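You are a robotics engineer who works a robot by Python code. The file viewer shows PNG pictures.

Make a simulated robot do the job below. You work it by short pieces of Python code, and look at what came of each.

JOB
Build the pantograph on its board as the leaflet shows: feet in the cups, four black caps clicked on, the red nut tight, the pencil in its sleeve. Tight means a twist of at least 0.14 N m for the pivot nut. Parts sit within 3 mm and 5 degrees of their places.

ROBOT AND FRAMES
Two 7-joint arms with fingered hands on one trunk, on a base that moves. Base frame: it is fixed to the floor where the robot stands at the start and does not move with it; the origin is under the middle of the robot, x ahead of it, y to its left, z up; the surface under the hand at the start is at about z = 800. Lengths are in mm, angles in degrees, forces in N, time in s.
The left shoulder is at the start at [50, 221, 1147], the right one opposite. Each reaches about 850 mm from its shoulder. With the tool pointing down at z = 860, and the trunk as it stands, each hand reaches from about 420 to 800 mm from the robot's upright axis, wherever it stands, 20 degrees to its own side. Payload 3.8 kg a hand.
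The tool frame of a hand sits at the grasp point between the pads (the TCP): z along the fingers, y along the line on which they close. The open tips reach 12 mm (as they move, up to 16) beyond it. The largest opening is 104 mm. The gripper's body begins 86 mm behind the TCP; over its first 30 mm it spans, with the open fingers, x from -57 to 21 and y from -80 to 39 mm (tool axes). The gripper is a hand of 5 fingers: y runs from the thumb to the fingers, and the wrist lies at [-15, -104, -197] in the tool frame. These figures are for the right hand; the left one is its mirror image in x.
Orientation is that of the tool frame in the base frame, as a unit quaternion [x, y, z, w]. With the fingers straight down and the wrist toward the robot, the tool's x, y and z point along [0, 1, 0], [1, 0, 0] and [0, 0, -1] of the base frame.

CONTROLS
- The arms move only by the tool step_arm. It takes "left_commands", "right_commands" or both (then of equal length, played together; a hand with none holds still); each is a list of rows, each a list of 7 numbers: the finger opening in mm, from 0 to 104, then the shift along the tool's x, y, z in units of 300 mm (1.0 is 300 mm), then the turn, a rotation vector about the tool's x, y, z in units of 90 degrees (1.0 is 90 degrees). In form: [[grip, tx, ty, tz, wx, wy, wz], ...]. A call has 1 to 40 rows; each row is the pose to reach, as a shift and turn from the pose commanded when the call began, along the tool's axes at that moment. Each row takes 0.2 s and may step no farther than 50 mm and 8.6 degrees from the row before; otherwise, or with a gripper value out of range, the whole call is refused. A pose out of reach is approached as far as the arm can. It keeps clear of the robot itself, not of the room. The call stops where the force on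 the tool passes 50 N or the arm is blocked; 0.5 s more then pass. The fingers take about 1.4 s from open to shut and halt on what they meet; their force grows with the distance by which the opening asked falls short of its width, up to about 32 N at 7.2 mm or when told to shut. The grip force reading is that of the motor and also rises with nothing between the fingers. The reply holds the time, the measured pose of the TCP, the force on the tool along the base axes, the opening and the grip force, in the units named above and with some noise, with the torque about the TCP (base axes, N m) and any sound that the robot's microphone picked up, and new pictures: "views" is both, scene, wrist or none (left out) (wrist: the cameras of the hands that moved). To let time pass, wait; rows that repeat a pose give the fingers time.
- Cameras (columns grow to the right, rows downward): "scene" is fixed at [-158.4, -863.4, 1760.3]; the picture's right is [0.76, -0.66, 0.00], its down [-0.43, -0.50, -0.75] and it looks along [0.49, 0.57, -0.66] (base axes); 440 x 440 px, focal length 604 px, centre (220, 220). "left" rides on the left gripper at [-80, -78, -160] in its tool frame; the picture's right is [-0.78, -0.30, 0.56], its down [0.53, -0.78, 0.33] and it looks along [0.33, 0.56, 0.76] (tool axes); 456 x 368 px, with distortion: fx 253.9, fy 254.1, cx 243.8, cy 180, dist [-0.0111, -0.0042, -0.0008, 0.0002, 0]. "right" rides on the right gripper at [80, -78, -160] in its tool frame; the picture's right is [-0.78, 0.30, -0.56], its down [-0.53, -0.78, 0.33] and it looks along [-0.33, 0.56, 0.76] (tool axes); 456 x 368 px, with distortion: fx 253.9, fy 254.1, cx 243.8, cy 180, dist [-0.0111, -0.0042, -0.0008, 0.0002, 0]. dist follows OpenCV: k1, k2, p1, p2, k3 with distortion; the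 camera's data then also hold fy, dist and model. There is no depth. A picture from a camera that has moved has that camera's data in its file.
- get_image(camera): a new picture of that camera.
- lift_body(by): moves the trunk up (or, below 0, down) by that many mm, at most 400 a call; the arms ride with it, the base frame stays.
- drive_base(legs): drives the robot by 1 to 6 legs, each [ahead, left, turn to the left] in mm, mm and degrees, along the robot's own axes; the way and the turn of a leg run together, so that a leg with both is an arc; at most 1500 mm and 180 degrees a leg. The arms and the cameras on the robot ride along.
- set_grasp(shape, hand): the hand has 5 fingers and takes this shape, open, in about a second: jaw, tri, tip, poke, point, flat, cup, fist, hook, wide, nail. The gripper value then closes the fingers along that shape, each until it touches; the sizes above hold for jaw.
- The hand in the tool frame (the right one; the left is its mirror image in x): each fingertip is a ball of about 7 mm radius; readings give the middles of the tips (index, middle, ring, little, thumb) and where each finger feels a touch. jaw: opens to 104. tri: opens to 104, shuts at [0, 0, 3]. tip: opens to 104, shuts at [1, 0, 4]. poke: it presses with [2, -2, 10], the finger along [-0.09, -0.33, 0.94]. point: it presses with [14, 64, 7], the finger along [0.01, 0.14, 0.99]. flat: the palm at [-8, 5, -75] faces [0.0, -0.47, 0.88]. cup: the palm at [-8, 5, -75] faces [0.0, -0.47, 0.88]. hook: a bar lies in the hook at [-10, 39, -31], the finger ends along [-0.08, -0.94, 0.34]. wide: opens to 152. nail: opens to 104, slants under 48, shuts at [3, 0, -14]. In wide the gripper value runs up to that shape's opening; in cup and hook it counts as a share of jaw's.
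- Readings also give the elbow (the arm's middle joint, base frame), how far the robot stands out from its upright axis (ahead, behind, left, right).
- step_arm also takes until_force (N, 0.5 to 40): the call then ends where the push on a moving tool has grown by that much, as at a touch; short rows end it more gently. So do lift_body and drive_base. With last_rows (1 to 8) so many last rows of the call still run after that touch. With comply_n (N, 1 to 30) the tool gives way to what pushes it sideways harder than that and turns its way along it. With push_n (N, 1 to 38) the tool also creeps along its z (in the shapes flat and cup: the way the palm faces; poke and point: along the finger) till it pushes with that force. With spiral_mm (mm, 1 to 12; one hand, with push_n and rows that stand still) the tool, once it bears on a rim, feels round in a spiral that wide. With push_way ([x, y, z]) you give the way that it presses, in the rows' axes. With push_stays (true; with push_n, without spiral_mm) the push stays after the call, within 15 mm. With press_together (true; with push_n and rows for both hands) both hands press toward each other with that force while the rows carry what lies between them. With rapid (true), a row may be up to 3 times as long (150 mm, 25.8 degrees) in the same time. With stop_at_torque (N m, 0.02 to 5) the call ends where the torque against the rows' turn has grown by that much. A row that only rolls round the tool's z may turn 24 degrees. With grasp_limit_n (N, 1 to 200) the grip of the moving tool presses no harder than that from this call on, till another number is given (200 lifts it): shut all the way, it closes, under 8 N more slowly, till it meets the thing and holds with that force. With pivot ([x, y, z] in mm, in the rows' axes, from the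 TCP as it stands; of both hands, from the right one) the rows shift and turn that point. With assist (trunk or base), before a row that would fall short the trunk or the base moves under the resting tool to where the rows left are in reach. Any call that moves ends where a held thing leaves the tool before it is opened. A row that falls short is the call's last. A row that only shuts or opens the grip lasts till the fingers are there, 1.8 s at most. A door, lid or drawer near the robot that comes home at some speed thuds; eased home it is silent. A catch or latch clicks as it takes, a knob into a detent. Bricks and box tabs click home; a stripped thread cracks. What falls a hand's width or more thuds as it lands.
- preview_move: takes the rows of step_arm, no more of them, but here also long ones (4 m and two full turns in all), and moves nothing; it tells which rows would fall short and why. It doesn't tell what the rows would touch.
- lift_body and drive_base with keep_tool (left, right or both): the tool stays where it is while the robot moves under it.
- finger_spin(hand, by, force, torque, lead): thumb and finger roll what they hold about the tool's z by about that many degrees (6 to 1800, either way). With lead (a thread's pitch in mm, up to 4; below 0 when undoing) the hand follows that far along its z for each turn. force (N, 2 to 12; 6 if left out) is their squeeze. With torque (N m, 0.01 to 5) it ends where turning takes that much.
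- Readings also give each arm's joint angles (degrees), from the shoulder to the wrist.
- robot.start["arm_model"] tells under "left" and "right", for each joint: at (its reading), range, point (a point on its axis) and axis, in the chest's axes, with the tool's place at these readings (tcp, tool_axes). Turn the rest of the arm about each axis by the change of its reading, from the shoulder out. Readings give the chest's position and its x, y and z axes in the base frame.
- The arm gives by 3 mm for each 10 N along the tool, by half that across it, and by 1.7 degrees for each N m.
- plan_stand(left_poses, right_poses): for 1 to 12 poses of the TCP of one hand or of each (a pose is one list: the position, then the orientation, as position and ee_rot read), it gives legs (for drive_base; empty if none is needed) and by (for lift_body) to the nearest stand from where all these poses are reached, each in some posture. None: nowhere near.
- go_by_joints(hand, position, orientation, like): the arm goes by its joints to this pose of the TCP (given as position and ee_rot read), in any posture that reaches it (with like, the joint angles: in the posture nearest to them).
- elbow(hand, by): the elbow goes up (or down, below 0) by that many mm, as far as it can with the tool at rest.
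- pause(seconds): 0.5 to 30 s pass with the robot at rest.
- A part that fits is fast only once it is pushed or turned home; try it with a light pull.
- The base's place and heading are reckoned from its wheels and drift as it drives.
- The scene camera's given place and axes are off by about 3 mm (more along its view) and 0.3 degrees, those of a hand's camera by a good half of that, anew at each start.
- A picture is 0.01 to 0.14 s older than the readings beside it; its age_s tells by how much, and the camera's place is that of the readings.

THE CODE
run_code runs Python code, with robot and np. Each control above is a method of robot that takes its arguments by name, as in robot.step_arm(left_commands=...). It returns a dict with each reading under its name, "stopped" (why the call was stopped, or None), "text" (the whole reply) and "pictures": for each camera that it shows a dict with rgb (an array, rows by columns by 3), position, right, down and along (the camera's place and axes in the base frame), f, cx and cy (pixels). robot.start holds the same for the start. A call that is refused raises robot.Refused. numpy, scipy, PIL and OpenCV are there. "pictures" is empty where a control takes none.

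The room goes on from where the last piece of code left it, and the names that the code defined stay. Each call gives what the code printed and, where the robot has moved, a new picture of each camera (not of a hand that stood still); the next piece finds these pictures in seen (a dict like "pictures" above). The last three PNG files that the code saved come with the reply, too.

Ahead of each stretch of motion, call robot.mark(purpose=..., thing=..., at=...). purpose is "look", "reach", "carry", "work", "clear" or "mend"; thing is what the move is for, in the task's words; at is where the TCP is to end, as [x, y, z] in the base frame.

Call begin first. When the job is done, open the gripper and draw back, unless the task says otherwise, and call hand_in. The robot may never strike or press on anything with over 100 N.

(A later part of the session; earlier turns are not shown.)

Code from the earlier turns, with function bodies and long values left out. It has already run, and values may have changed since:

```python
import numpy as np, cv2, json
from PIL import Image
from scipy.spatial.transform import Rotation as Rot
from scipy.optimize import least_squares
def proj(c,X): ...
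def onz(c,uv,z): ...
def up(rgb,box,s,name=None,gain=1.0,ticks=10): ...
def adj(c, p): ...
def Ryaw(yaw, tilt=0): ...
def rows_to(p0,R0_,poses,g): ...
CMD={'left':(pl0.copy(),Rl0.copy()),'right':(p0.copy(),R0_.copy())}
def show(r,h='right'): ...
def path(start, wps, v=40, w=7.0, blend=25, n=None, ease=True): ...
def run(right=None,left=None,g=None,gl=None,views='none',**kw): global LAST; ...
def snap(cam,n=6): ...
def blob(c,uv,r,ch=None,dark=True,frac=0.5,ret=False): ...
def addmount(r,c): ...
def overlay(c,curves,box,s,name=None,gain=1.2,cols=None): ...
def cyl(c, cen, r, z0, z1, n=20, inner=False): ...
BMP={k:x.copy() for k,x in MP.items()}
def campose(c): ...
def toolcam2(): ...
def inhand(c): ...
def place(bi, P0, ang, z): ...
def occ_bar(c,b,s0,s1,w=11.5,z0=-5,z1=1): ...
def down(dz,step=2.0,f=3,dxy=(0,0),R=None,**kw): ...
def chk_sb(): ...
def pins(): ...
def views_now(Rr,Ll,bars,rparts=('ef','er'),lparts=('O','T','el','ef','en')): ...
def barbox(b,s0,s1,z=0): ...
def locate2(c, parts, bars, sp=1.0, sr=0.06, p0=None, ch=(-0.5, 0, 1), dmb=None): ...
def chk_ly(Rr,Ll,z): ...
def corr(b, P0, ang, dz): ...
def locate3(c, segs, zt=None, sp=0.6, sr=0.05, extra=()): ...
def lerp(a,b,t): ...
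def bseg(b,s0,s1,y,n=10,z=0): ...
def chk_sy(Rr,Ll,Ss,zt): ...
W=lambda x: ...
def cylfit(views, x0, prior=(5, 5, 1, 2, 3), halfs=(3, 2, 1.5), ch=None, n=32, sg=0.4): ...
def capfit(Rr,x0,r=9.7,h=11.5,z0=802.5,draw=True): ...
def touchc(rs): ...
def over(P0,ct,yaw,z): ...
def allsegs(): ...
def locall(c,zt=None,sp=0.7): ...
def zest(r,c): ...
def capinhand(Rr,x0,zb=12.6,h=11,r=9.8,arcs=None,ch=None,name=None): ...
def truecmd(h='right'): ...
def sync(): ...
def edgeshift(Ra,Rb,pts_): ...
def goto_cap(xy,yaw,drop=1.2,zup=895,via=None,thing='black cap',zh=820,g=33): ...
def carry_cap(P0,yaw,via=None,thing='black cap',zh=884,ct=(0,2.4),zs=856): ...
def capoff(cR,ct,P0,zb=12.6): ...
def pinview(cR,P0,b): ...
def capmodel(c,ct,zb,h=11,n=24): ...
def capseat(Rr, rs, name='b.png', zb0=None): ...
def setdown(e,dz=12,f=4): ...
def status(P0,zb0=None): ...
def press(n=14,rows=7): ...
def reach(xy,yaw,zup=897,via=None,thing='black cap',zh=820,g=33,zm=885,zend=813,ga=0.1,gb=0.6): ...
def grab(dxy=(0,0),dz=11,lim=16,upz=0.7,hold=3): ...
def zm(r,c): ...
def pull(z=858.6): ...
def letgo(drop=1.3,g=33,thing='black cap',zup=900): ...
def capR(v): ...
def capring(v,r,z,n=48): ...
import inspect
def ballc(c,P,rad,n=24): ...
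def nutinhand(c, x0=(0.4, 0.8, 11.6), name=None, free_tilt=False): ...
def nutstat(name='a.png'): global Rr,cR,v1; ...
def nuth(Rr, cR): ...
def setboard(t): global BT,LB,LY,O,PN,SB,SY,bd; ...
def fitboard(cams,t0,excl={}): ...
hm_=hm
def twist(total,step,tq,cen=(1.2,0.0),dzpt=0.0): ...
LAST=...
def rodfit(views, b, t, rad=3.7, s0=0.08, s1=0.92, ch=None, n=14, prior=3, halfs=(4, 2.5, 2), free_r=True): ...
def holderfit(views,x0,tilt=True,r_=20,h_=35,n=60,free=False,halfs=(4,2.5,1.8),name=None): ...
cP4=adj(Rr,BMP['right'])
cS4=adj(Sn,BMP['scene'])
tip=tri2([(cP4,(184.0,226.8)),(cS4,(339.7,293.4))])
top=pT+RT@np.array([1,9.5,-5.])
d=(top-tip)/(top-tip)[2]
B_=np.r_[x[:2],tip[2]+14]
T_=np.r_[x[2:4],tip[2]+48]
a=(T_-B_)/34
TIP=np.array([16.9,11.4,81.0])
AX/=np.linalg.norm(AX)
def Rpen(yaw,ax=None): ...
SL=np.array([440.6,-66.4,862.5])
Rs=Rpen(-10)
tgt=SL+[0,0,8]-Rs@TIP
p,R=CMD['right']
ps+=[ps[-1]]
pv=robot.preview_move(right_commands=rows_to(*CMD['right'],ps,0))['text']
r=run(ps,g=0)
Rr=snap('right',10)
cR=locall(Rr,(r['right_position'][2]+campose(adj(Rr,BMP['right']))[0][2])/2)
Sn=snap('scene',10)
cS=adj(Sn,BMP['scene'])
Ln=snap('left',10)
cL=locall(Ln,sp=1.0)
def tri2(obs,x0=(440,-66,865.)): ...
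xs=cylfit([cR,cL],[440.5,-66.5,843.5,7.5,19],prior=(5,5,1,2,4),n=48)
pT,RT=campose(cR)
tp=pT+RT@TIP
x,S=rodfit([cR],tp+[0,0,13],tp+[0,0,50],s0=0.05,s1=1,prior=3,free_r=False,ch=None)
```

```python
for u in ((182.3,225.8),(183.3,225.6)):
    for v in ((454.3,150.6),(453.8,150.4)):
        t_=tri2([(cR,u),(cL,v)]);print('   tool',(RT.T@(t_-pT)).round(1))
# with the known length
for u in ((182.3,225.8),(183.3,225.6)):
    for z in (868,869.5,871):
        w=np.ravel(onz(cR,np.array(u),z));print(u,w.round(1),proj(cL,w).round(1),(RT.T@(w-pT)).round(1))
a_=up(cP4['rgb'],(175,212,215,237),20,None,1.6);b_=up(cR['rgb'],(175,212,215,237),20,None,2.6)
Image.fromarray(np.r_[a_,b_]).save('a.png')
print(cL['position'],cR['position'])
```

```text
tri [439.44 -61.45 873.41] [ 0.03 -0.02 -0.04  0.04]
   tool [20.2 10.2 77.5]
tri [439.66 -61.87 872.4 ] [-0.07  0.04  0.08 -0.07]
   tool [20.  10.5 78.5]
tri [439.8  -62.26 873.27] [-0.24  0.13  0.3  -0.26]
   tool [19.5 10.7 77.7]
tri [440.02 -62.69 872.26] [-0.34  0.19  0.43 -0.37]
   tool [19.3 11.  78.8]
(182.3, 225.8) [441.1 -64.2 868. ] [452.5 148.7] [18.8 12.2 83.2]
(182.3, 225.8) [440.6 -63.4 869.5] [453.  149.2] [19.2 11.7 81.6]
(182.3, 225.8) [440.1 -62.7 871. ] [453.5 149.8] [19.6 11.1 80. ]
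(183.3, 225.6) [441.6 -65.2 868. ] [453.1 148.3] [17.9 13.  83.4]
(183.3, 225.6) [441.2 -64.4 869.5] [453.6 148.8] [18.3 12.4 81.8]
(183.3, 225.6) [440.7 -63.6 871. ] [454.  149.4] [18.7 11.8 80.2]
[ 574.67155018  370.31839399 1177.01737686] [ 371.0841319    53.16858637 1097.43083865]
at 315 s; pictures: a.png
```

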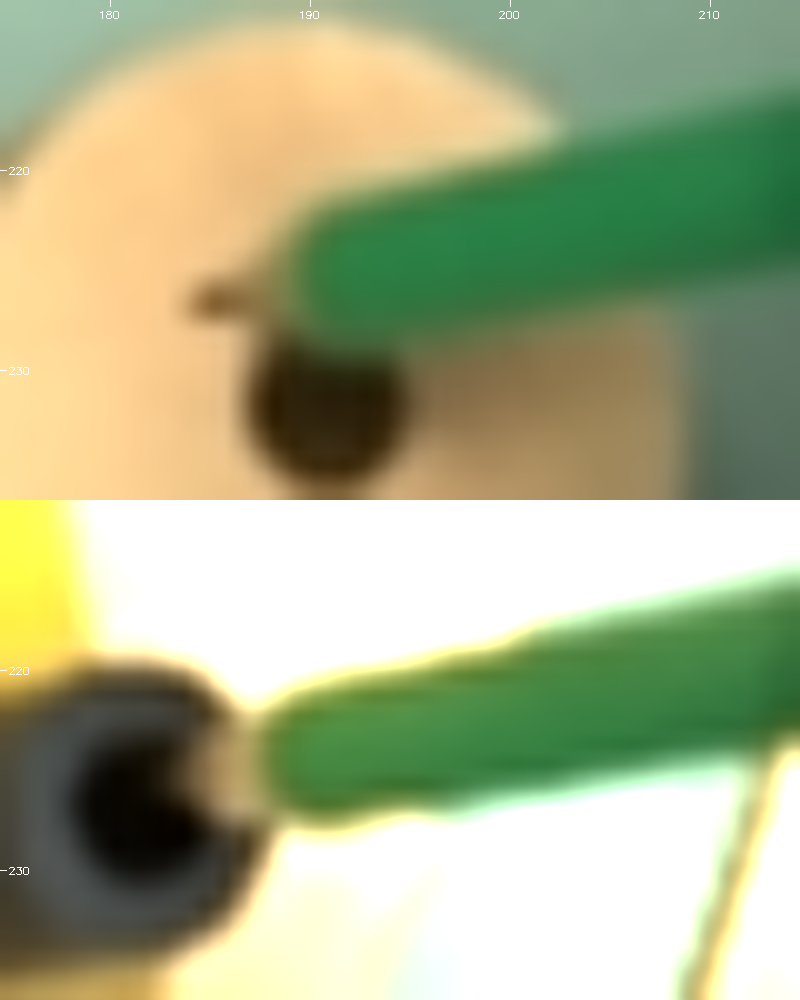

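```python
TIP=np.array([19.3,11.1,80.0]);AX=TIP-np.array([3,11.2,0]);AX/=np.linalg.norm(AX);Rs=Rpen(-10)
SL=np.array([441.3,-66.7,862.0])
p,R=CMD['right'];tip_now=pT+RT@TIP;tip_cmd=p+R@TIP;print(tip_now,tip_cmd)
e=tip_now[:2]-SL[:2];q=tip_cmd[:2]-e*0.85;dzc=tip_cmd[2]-tip_now[2];print(e,q)
def pp(z,xy=None,R_=None):
    xy=q if xy is None else xy;R_=Rs if R_ is None else R_;return (np.r_[xy,z+dzc]-R_@TIP,R_)
Rm=Rot.from_matrix([R,Rs]).mean().as_matrix()
ps=[pp(869.5,(tip_cmd[:2]+q)/2,Rm),pp(867.5),pp(865.5),pp(863),pp(860.5),pp(858)]
robot.mark(purpose='carry',thing='pencil',at=pp(822)[0].tolist())
r=run(ps,g=0,until_force=2);show(r)
def penview():
    global Rr,cR,cL,pT,RT,cS
    Rr=snap('right',10);addmount(LAST,Rr);cR=locall(Rr,(LAST['right_position'][2]+campose(adj(Rr,BMP['right']))[0][2])/2);pT,RT=campose(cR)
    cL=locall(snap('left',10),sp=1.0);tp=pT+RT@TIP;print('model tip',tp.round(1));a=RT@AX
    ln=np.array([tp-a*z for z in np.arange(0,75,4)])
    overlay(cR,[ln,cyl(cR,xs[:2],xs[3],xs[2],xs[2]+xs[4],48)[0]],(160,200,240,255),12,'a.png',gain=1.7)
    overlay(cL,[ln,cyl(cL,xs[:2],xs[3],xs[2],xs[2]+xs[4],48)[0]],(420,130,456,166),22,'c.png',gain=2.0)
penview()
```

```text
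[440.11458322 -62.95817705 871.08787832] [440.74114987 -63.84943794 871.06983321]
[-1.18541678  3.74182295] [441.74875414 -67.02998745]
t 316.2 stopped None | right [430.1 -67.4 938.2] yaw -10.08 z [-0.03  -0.196 -0.98 ] F [0.0, -0.1, 0.1] T [0.05, 0.01, 0.03] w 0.2 gf 8.6
   cmd [430.2 -68.  940.2] -9.99 tips [[8.3, 1.4, 2.9], [-8.4, 5.5, 2.8], [-25.2, -3.5, -66.0], [-37.2, -6.1, -70.6], [-0.4, -0.2, 0.4]] q [97.2, 32.6, -92.8, 124.1, 52.5, -104.2, 94.0]
   > right joints allow a turn about the tool's z of: [110.0, -250.0]
view [-0.14 -0.88 -0.3   0.01  0.03 -0.05] [(14, 0 [14, 16, 24, 0, 8, 8, 8, 8, 7, 0, 8, 8, 8, 8, 8]
TCP [429.21 -66.69 939.06] -10.02 [-0.0297 -0.1974 -0.9799]
view [ 0.25 -0.23  0.75 -0.    0.01 -0.03] [(30, - [30, 38, 13, 7, 8, 8, 8, 8, 8, 8, 8, 8, 8, 8, 8, 8]
model tip [441.1 -65.8 856.9]
at 316 s; pictures: scene, right, a.png, c.png
```

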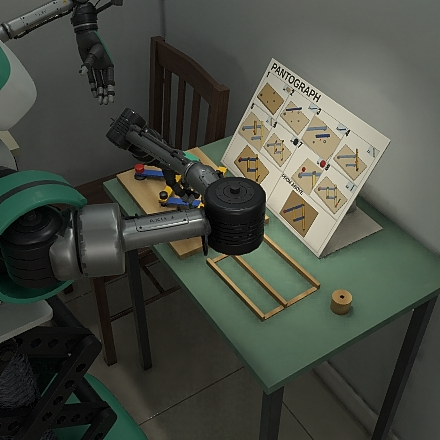

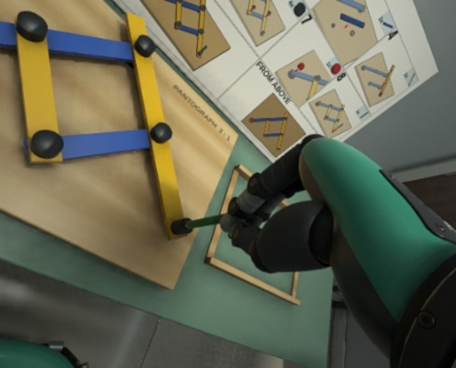

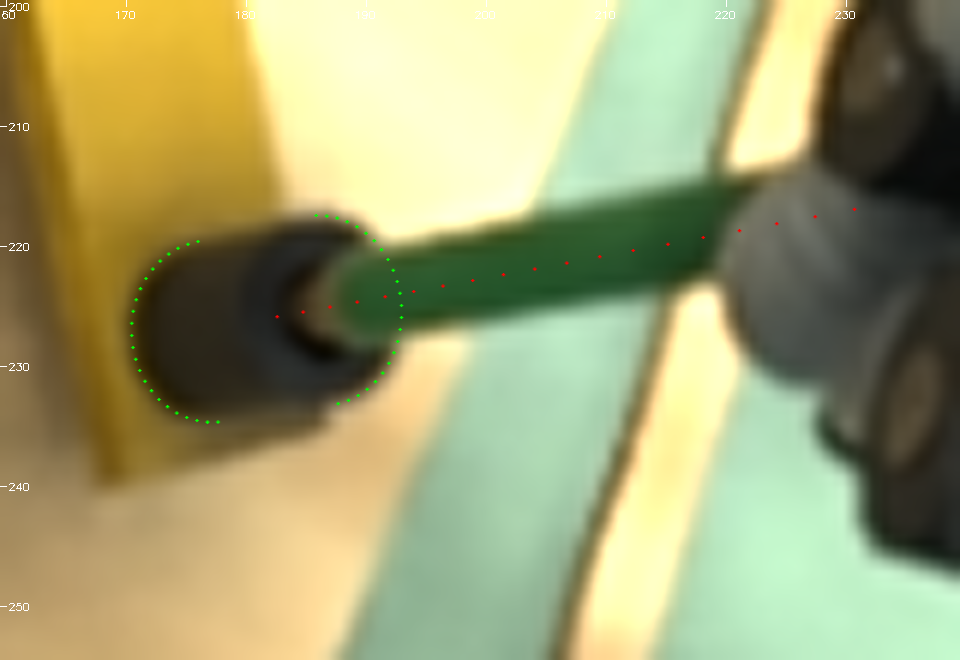

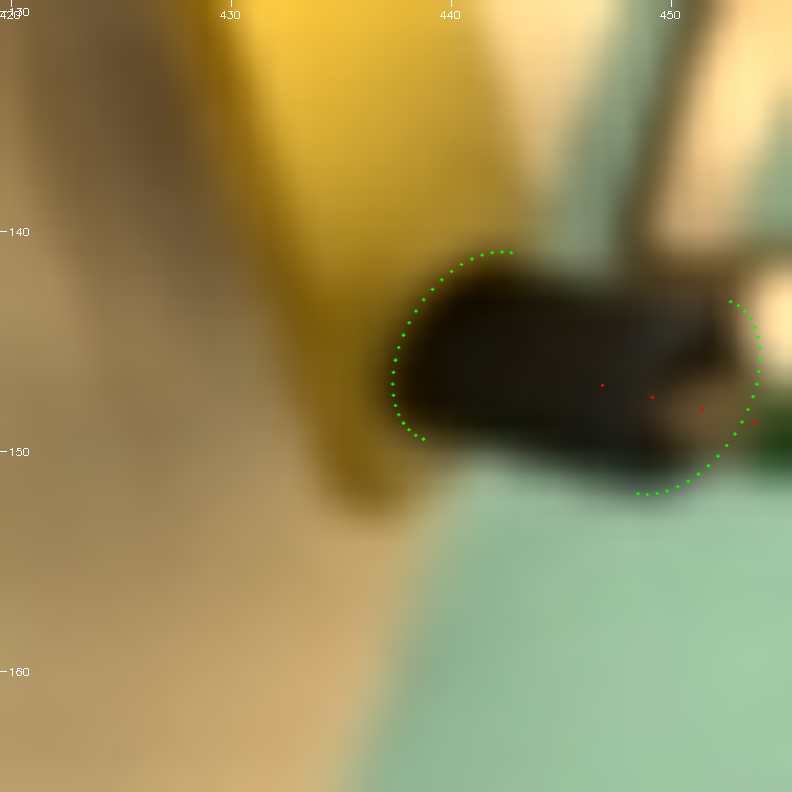

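```python
q=q+[0.1,-0.6]
robot.mark(purpose='work',thing='pencil',at=pp(822)[0].tolist())
r=run([pp(z) for z in np.arange(856.5,841,-1.6)],g=0,until_force=2);show(r)
penview()
```

```text
t 318.6 stopped None | right [430.5 -66.9 923.2] yaw -9.92 z [-0.03  -0.197 -0.98 ] F [-0.5, -0.6, -0.1] T [0.0, 0.03, -0.01] w 0.2 gf 9.1
   cmd [430.3 -68.6 924.3] -9.99 tips [[8.3, 1.4, 2.9], [-8.4, 5.5, 2.8], [-25.2, -3.5, -66.0], [-37.2, -6.1, -70.6], [-0.4, -0.2, 0.4]] q [96.8, 32.4, -95.1, 123.8, 51.1, -102.7, 95.0]
   > right joints allow a turn about the tool's z of: [100.0, -250.0]
view [-0.19  0.35 -0.39 -0.02  0.04 -0.08] [(14, 0 [14, 15, 24, 0, 8, 8, 8, 8, 8, 0, 8, 8, 8, 8, 8]
TCP [430.08 -66.69 923.7 ] -10.06 [-0.0315 -0.1988 -0.9795]
view [ 0.28 -0.27  0.75 -0.    0.01 -0.03] [(30, - [30, 38, 13, 7, 8, 8, 8, 8, 8, 7, 8, 8, 8, 8, 8, 8]
model tip [441.8 -65.9 841.5]
at 319 s; pictures: scene, right, a.png, c.png
```

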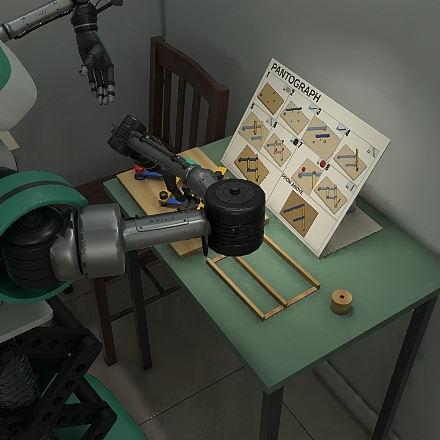

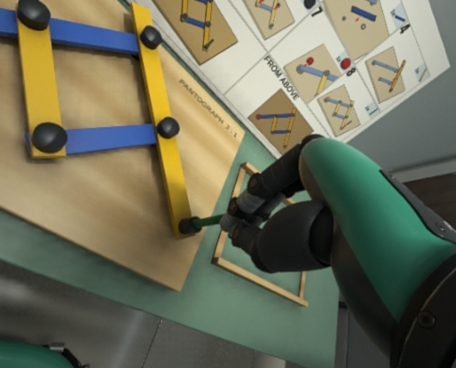

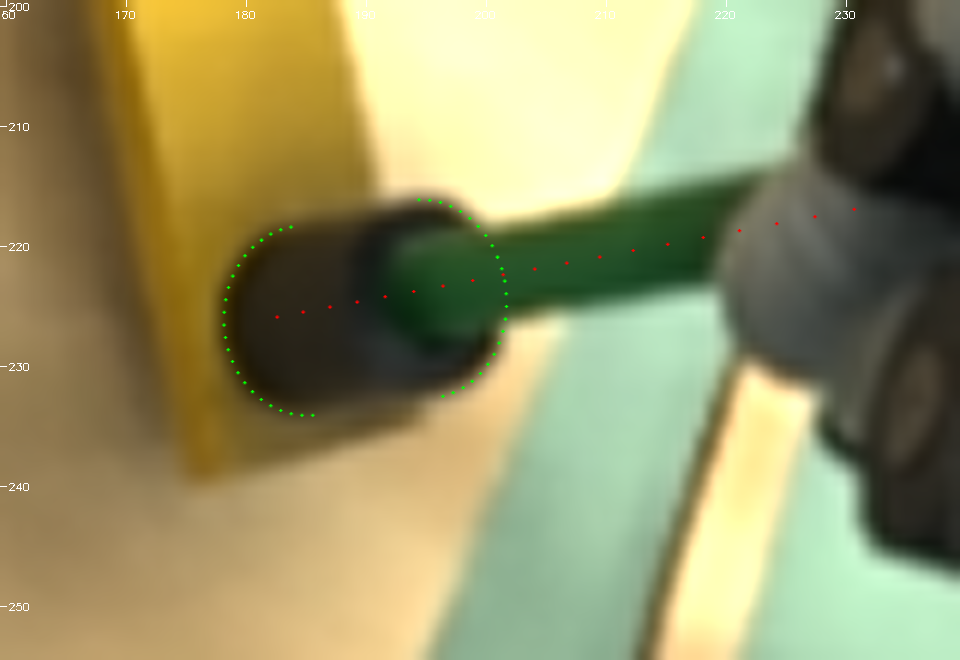

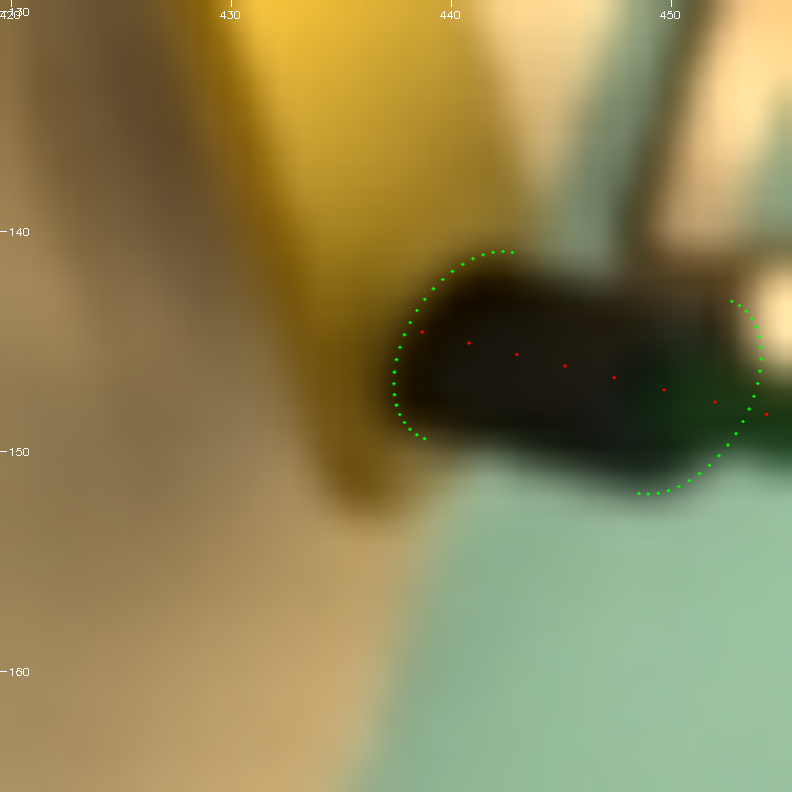

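```python
q=q+[-0.2,-0.5]
r=run([pp(z) for z in list(np.arange(840,824,-2.0))+[824.5,823.3,822.2,821.2,820.3,819.6]],g=0,until_force=1.5);show(r)
if r['stopped']: CMD['right']=pp(821);sync()
penview()
Image.fromarray(up(cL['rgb'],(280,0,456,170),5,None,1.6)).save('d.png')
```

```text
t 321.6 stopped None | right [430.6 -67.7 900.7] yaw -10.08 z [-0.03  -0.196 -0.98 ] F [-0.2, -0.6, 1.5] T [0.02, -0.03, -0.04] w 0.2 gf 9.2
   cmd [430.1 -69.1 901.8] -9.99 tips [[8.3, 1.4, 2.9], [-8.4, 5.5, 2.8], [-25.2, -3.5, -66.0], [-37.2, -6.1, -70.6], [-0.4, -0.2, 0.4]] q [94.6, 32.3, -97.1, 123.2, 48.0, -101.3, 96.0]
   > right_touch: [[4.6, 11.1, -8.2], -, -, -, -]
   > right joints allow a turn about the tool's z of: [80.0, -250.0]
view [-1.64 -0.1  -1.13 -0.01 -0.01 -0.06] [(14, 0 [14, 1, 14, 15, 0, 6, 8, 8, 8, 8, 1, 8, 8, 8, 8, 8]
TCP [429.8  -66.94 901.26] -10.06 [-0.0299 -0.198  -0.9798]
view [ 0.28 -0.24  0.63 -0.    0.01 -0.03] [(30, - [30, 38, 13, 7, 8, 8, 8, 8, 8, 7, 8, 8, 8, 8, 8, 8]
model tip [441.7 -66.1 819.1]
at 322 s; pictures: scene, right, a.png, c.png, d.png
```

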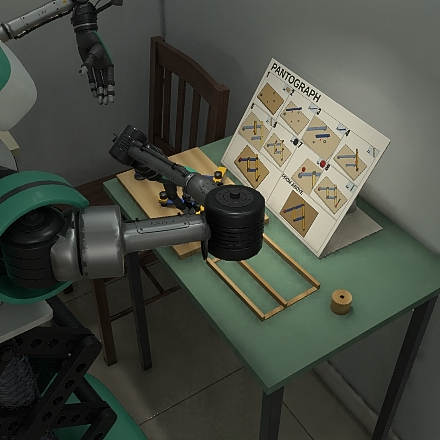

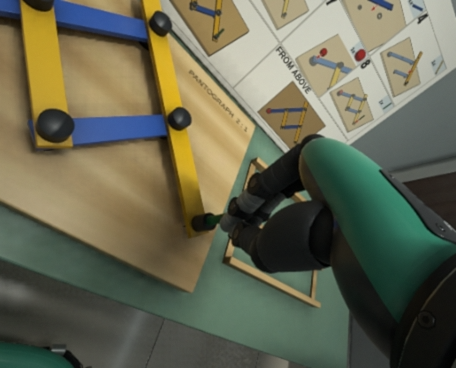

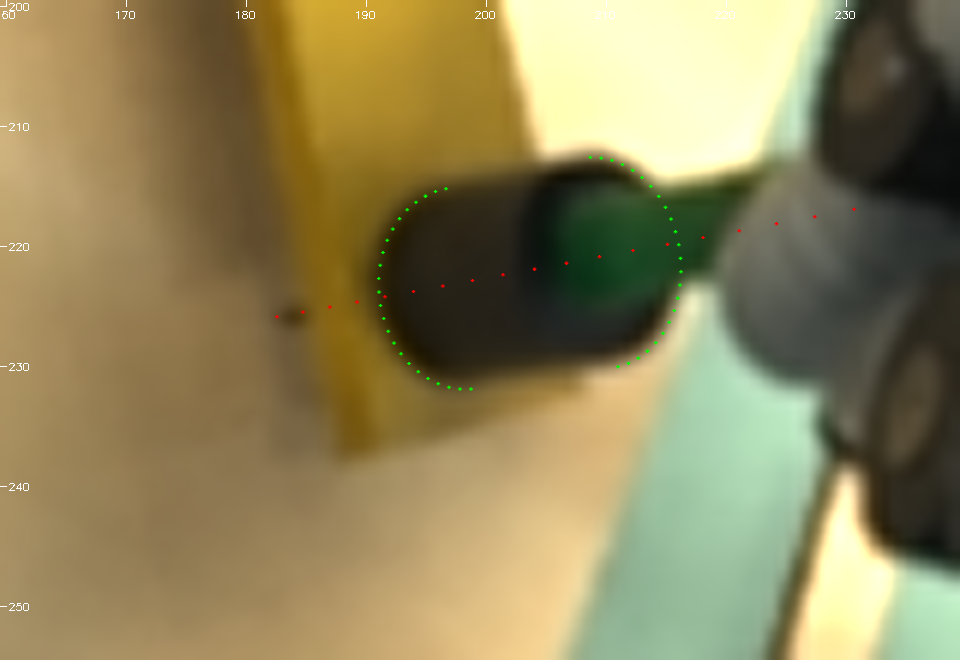

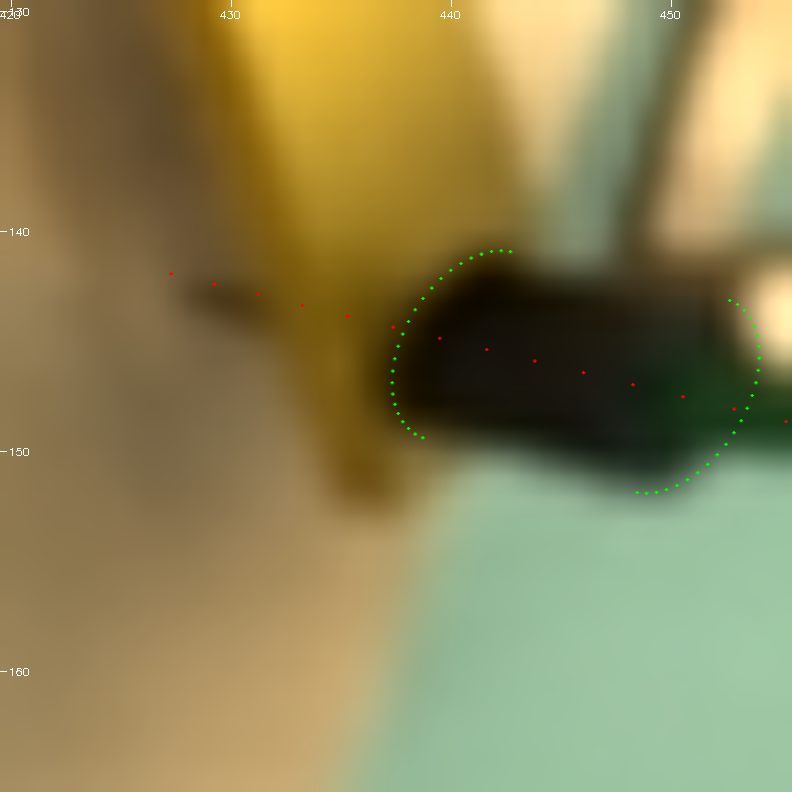

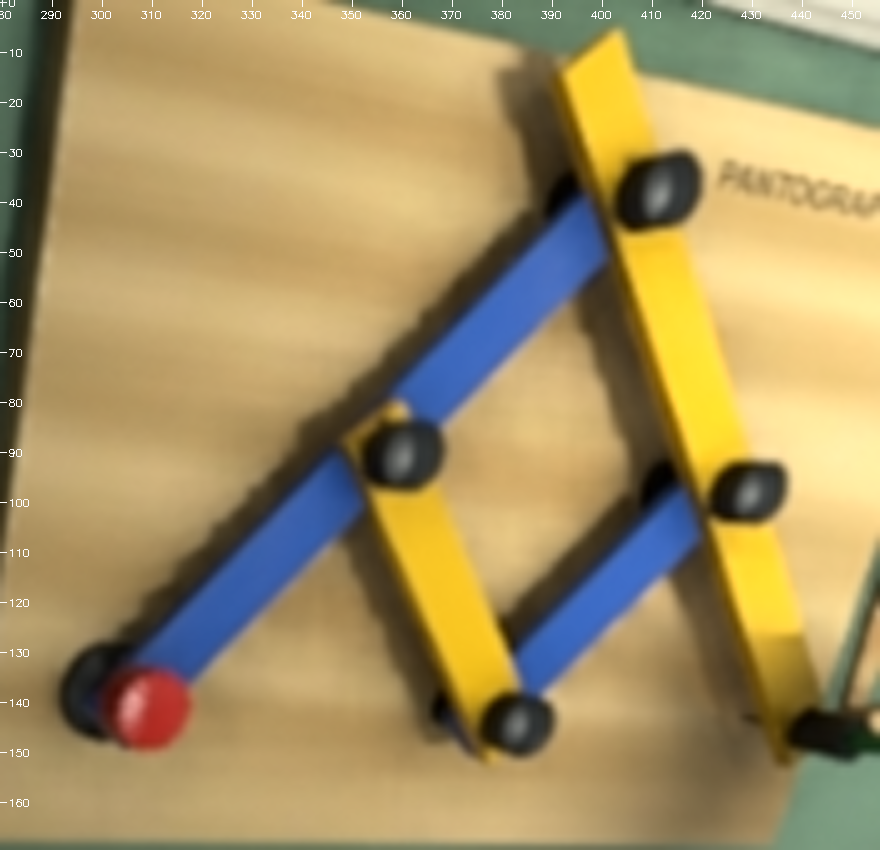

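```python
p,R=CMD['right'];cL_before=cL
robot.mark(purpose='clear',thing='pencil',at=[p[0],p[1],950])
q1=p+R@np.array([0.8,-0.5,0])
r=run([(q1,R),(q1,R)],g=[3,6]);show(r)
penview()
Image.fromarray(up(cL['rgb'],(280,0,456,170),5,None,1.6)).save('d.png')
```

```text
t 322.9 stopped None | right [429.5 -67.2 900.7] yaw -9.91 z [-0.028 -0.195 -0.98 ] F [-3.3, -0.2, 1.2] T [0.1, -0.01, -0.03] w 8.6 gf 0.2
   cmd [429.8 -68.2 901.7] -9.99 tips [[9.5, 10.0, 2.9], [-8.7, 11.2, 4.4], [-25.4, -6.8, -55.0], [-37.4, -8.8, -62.2], [0.6, -11.4, 2.6]] q [94.5, 32.1, -97.1, 123.4, 48.0, -101.4, 96.2]
   > right_touch: [[6.8, 16.9, 4.4], [-3.8, 19.5, -2.5], -, -, -]
   > right joints allow a turn about the tool's z of: [80.0, -250.0]
view [ 0.09  0.89  0.68 -0.01  0.06 -0.07] [(15, 0 [15, 14, 13, 0, 6, 8, 8, 8, 7, 1, 8, 8, 8, 8, 8]
TCP [427.97 -66.46 900.71] -10.0 [-0.0301 -0.1973 -0.9799]
view [-0.14 -0.45  1.52  0.03 -0.03 -0.03] [(30, - [30, 38, 12, 7, 8, 8, 8, 8, 8, 7, 8, 8, 8, 8, 8, 8]
model tip [439.8 -65.6 818.5]
at 323 s; pictures: scene, right, a.png, c.png, d.png
```

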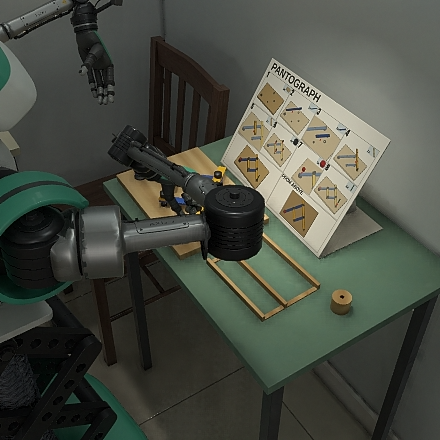

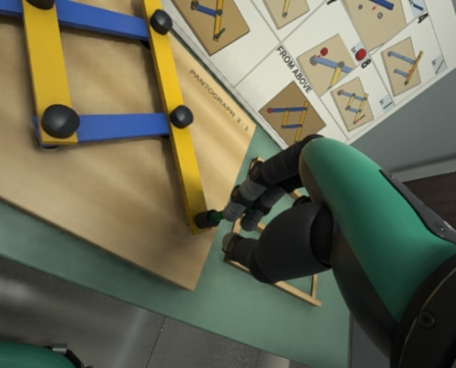

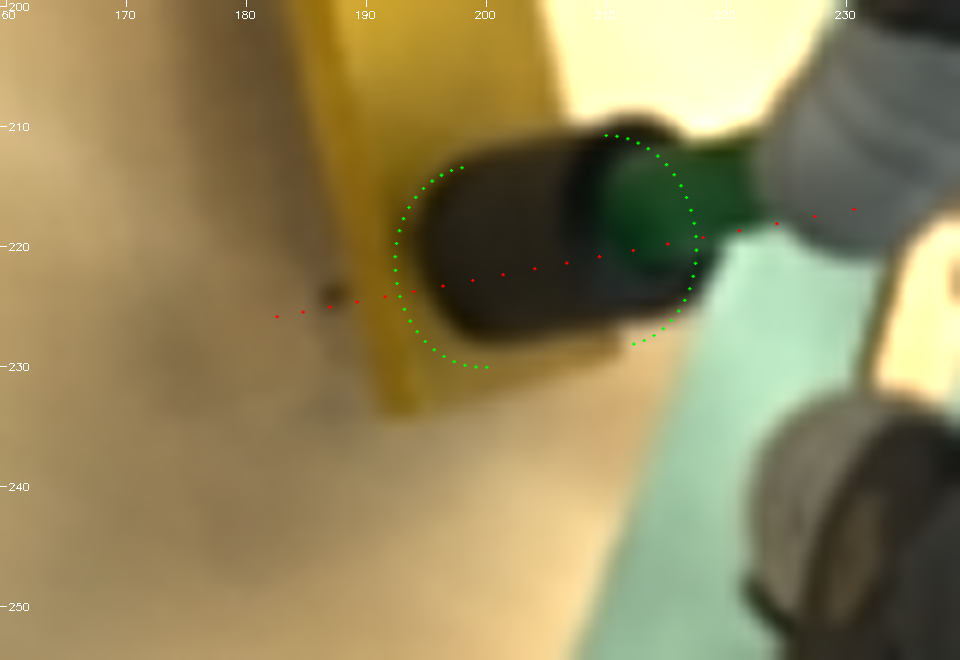

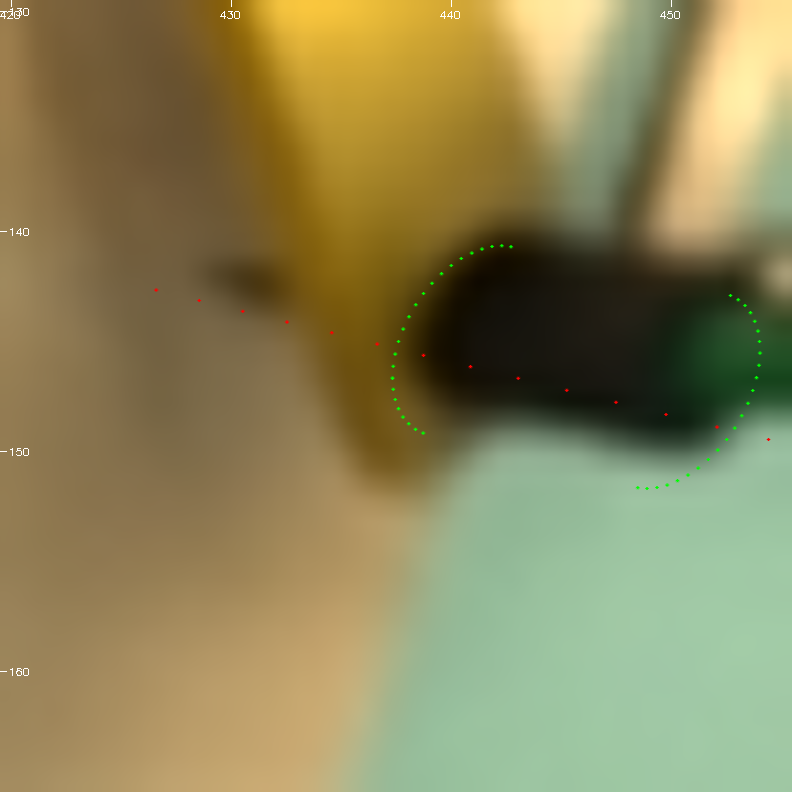

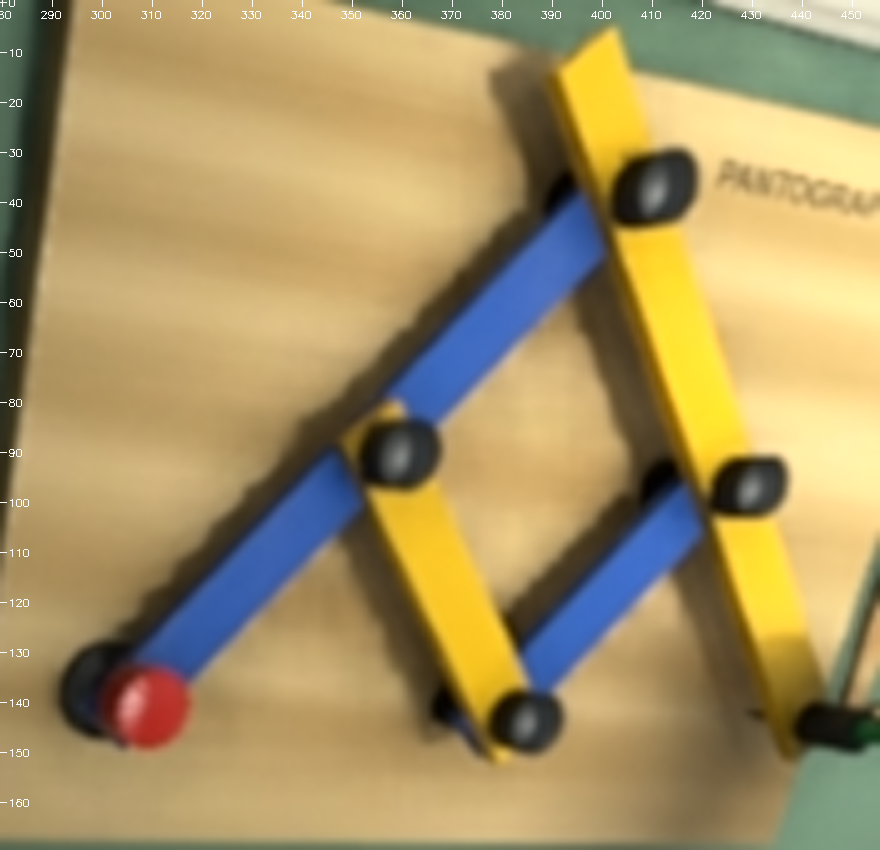

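```python
p,R=CMD['right'];ey=R[:,1].copy();ey[2]=0
robot.mark(purpose='clear',thing='pencil',at=(p-ey*22+[0,0,45]).tolist())
r=run([(p-ey*d+[0,0,z],R) for d,z in ((2,0),(4.5,0),(7,0.2),(9,0.6),(11,1.2))],g=6);show(r)
penview()
Image.fromarray(up(cL['rgb'],(280,0,456,170),5,None,1.6)).save('d.png')
```

```text
t 324.4 stopped None | right [420.7 -65.1 901.5] yaw -9.91 z [-0.028 -0.195 -0.98 ] F [0.3, 0.6, 0.2] T [0.03, -0.02, 0.04] w 7.4 gf 0.0
   cmd [418.9 -66.3 902.9] -9.99 tips [[8.8, 11.2, 3.3], [-8.1, 10.1, 3.6], [-25.4, -6.8, -55.0], [-37.4, -8.8, -62.2], [0.6, -11.4, 2.6]] q [94.2, 32.0, -97.0, 125.0, 47.9, -102.6, 97.5]
   > right_touch: [[6.3, 17.9, 4.8], [-3.3, 18.8, -3.1], -, -, -]
   > right joints allow a turn about the tool's z of: [80.0, -250.0]
view [-1.99 -0.4  -0.8  -0.04 -0.04 -0.06] [(15, 0 [15, 14, 15, 0, 5, 8, 8, 8, 8, 1, 8, 8, 8, 8, 8]
TCP [418.99 -64.56 901.33] -10.08 [-0.0289 -0.1958 -0.9802]
view [-0.81  1.15  0.94 -0.04 -0.02 -0.02] [(30, - [30, 38, 13, 7, 8, 8, 8, 8, 8, 8, 8, 8, 8, 8, 8, 8]
model tip [430.9 -63.5 819.2]
at 324 s; pictures: scene, right, a.png, c.png, d.png
```

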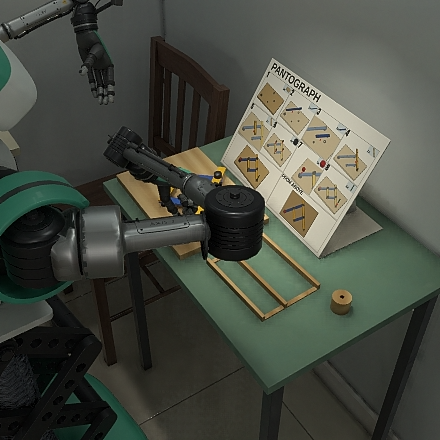

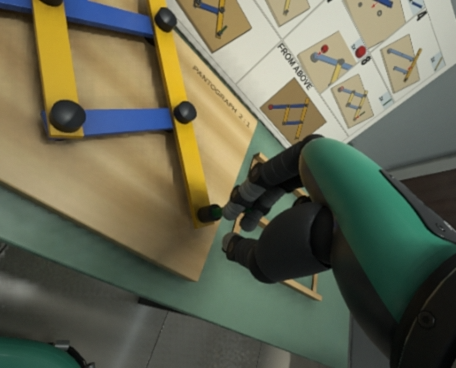

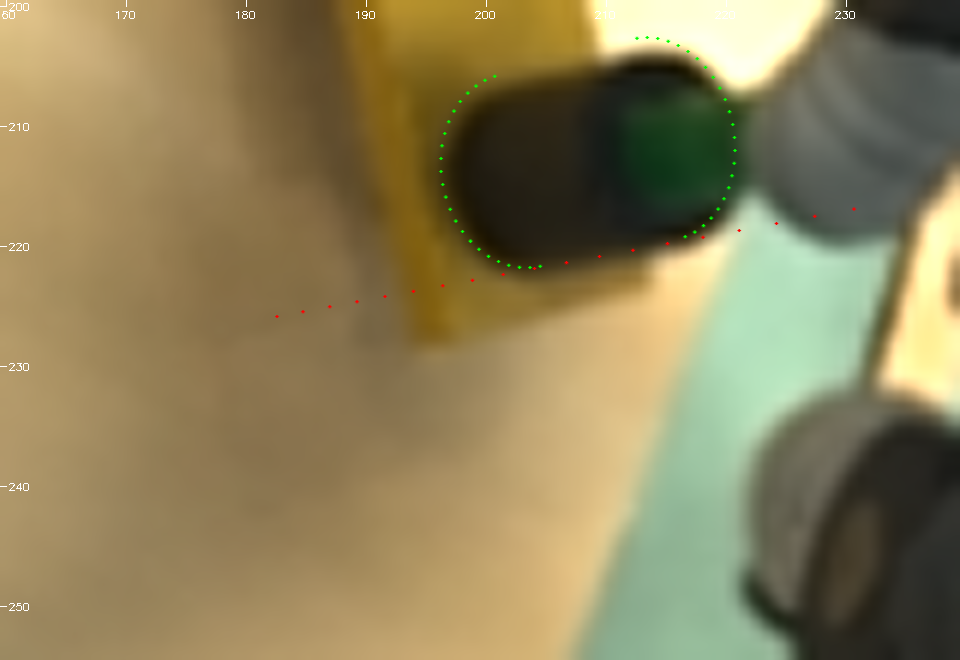

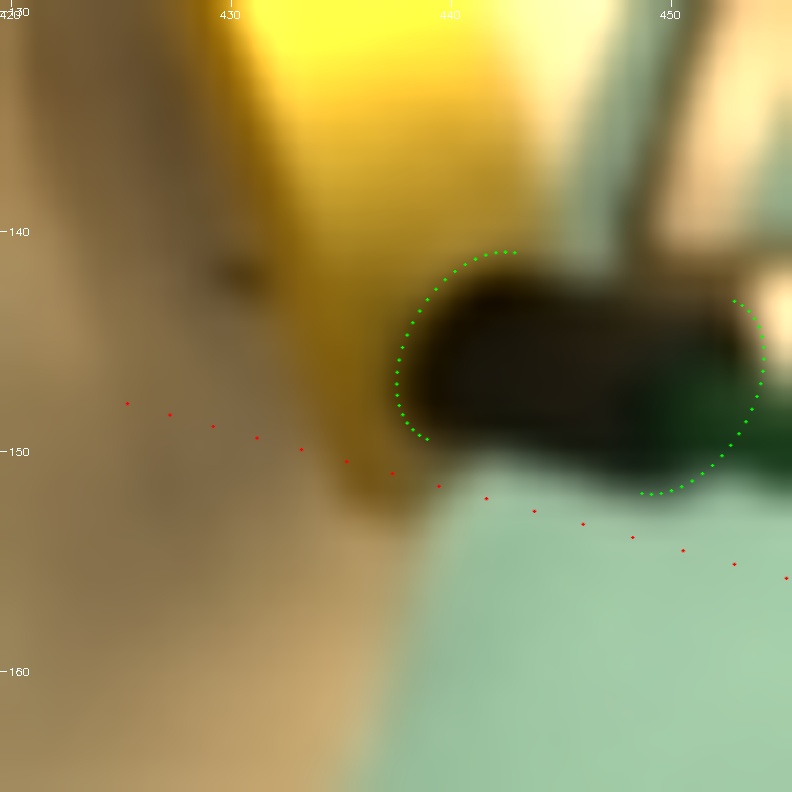

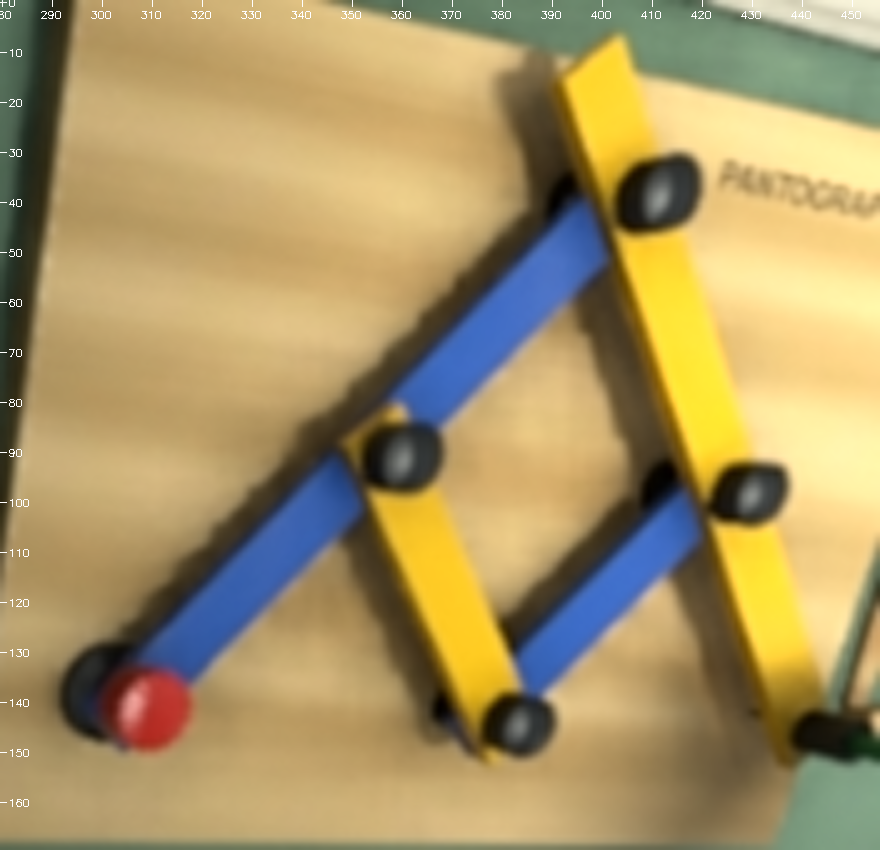

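```python
p,R=CMD['right']
r=run([(p-ey*d+[0,0,z],R) for d,z in ((1.5,0),(3,0),(5,0),(7,0.3),(9,0.8),(11,1.5))],g=6,until_force=2.5);show(r)
if r['stopped']: CMD['right']=(np.array(r['right_position']),R);sync()
penview()
Image.fromarray(up(cL['rgb'],(280,0,456,170),5,None,1.6)).save('d.png')
```

```text
t 325.8 stopped stopped in row 5 (right hand): the force on the tool changed by as much as was asked; the commanded pose now lies on the row's line, as far along as the tool got | right [417.3 -63.6 901.8] yaw -9.93 z [-0.031 -0.195 -0.98 ] F [0.8, 1.2, -0.9] T [0.01, 0.02, 0.03] w 6.1 gf 0.1
   cmd [417.3 -63.6 901.8] -9.93 tips [[7.0, 9.2, 3.8], [-9.1, 8.9, 3.9], [-25.4, -6.8, -55.0], [-37.4, -8.8, -62.2], [0.6, -11.4, 2.6]] q [94.0, 31.9, -96.8, 125.5, 48.0, -103.2, 97.9]
   > right_touch: [[4.4, 17.0, 3.3], [-4.1, 18.3, -2.6], -, -, -]
   > right joints allow a turn about the tool's z of: [80.0, -250.0]
   > stopped in row 5 (right hand): the force on the tool changed by as much as was asked; the commanded pose now lies on the row's line, as far along as the tool got
commanded [416.35 -65.18 901.56] [0.34 0.55 0.08]
view [-0.49 -0.27  0.57 -0.04  0.04 -0.1 ] [(15, 0 [15, 14, 14, 0, 4, 8, 8, 8, 8, 0, 8, 8, 8, 8, 8]
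TCP [415.3  -63.91 901.2 ] -10.07 [-0.0317 -0.1984 -0.9796]
view [-0.94  0.77  1.5  -0.06 -0.01 -0.04] [(30, - [30, 38, 13, 7, 8, 8, 8, 8, 7, 7, 8, 8, 8, 8, 8, 8]
model tip [427.  -63.1 819. ]
at 326 s; pictures: scene, right, a.png, c.png, d.png
```

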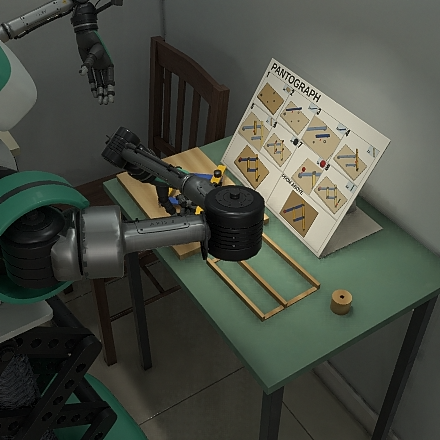

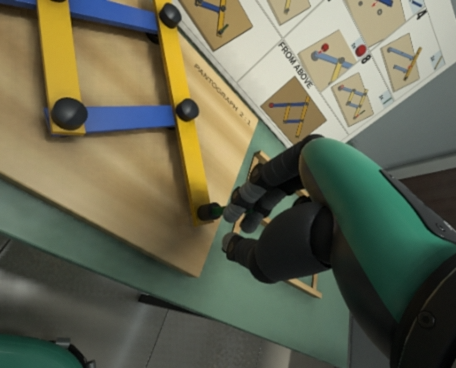

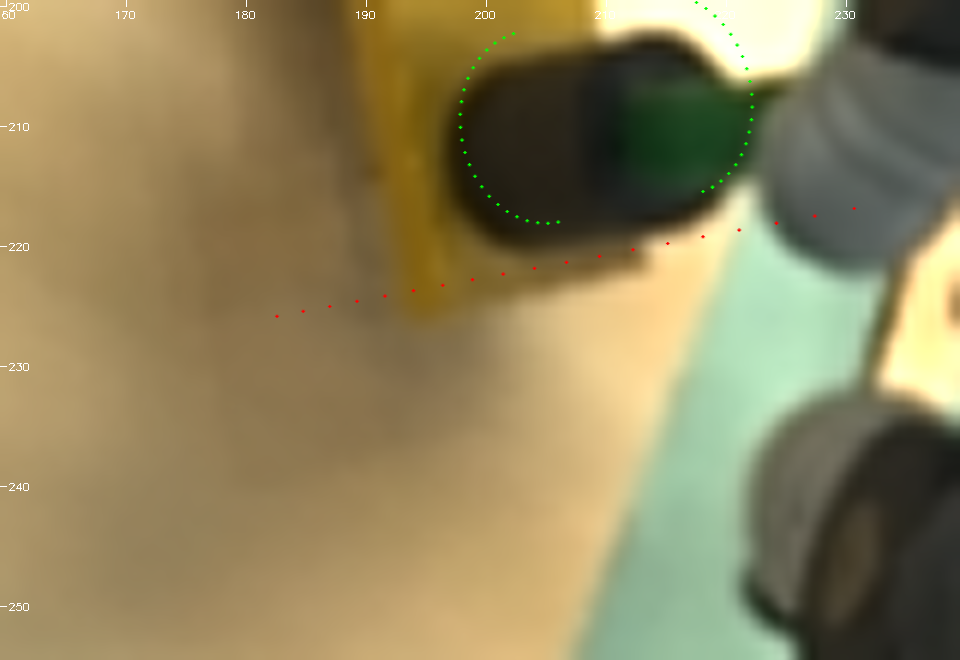

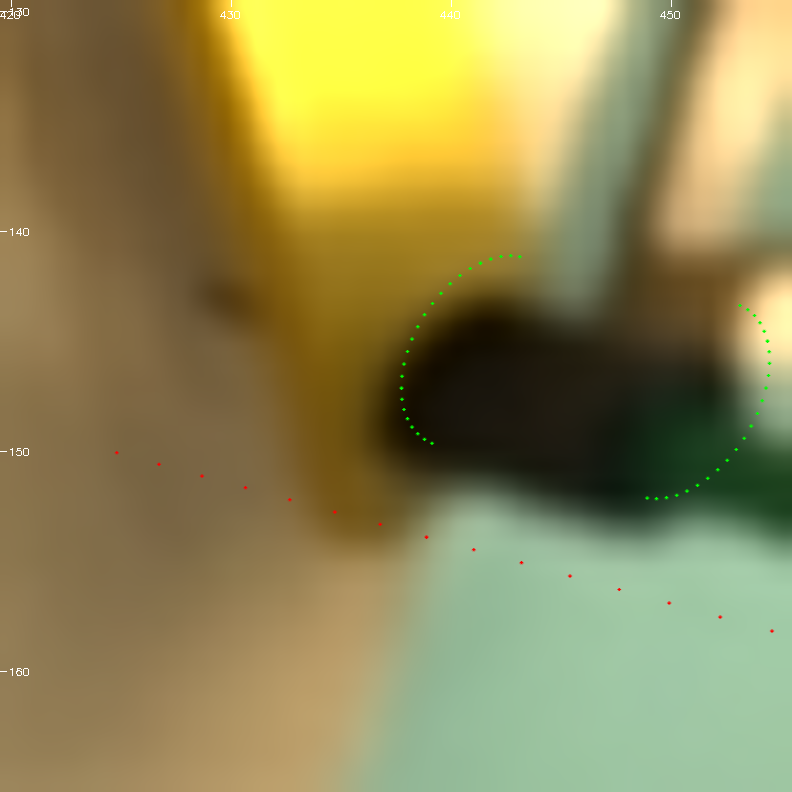

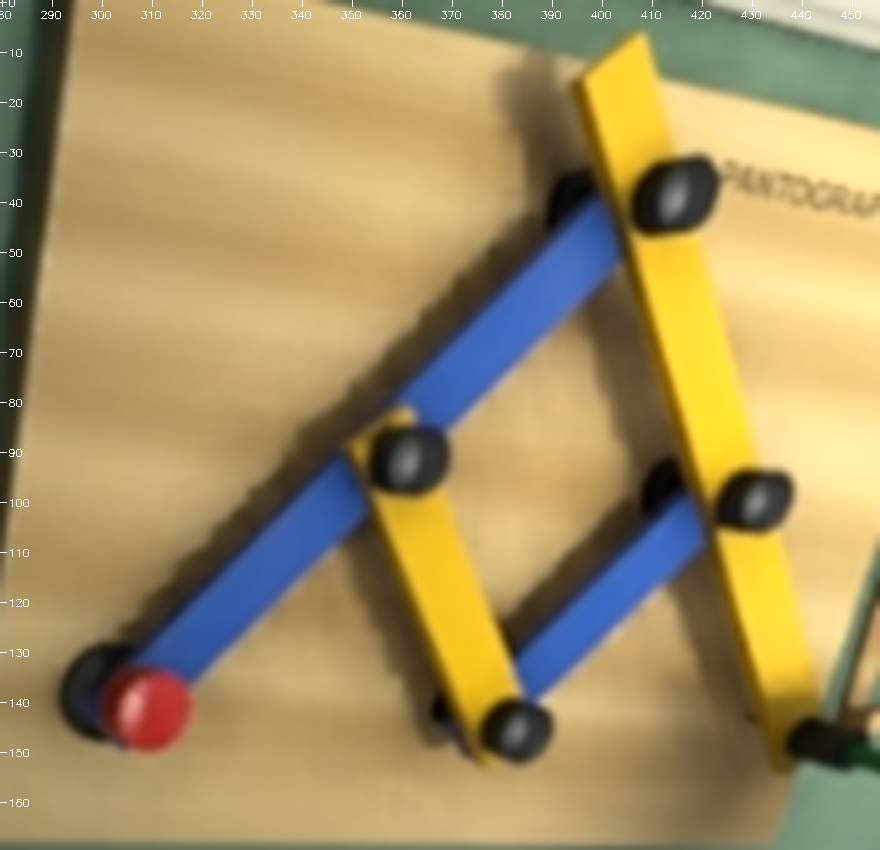

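```python
p,_=CMD['right'];R=Rs;CMD['right']=(p,R)
robot.mark(purpose='mend',thing='pencil',at=(p+ey*17-[0,0,18]).tolist())
r=run([(p+ey*d,R) for d in (1.5,3,4.5,6,6.8)],g=6);show(r)
penview()
Image.fromarray(up(cL['rgb'],(280,0,456,170),5,None,1.6)).save('d.png')
```

```text
t 327.1 stopped None | right [422.4 -66.9 901.6] yaw -9.91 z [-0.028 -0.195 -0.98 ] F [-1.0, 0.5, 0.2] T [0.01, -0.03, 0.02] w 6.6 gf 0.2
   cmd [423.  -66.4 901.6] -9.99 tips [[9.4, 8.6, 4.4], [-8.3, 9.8, 2.8], [-25.4, -6.8, -55.0], [-37.4, -8.8, -62.2], [0.6, -11.4, 2.6]] q [94.0, 32.1, -96.7, 124.6, 47.8, -102.5, 97.0]
   > right_touch: [[5.0, 16.2, 2.7], [-3.1, 18.8, -2.9], -, -, -]
   > right joints allow a turn about the tool's z of: [80.0, -250.0]
view [-0.37  0.37 -0.33 -0.06  0.   -0.04] [(15, 0 [15, 0, 14, 13, 0, 5, 8, 8, 8, 8, 1, 8, 8, 8, 8, 8]
TCP [421.38 -65.31 900.85] -10.06 [-0.0282 -0.1959 -0.9802]
view [-0.84  1.18  1.02 -0.04 -0.02 -0.03] [(30, - [30, 38, 13, 7, 8, 8, 8, 8, 8, 7, 8, 8, 8, 8, 8, 8]
model tip [433.4 -64.3 818.7]
at 327 s; pictures: scene, right, a.png, c.png, d.png
```

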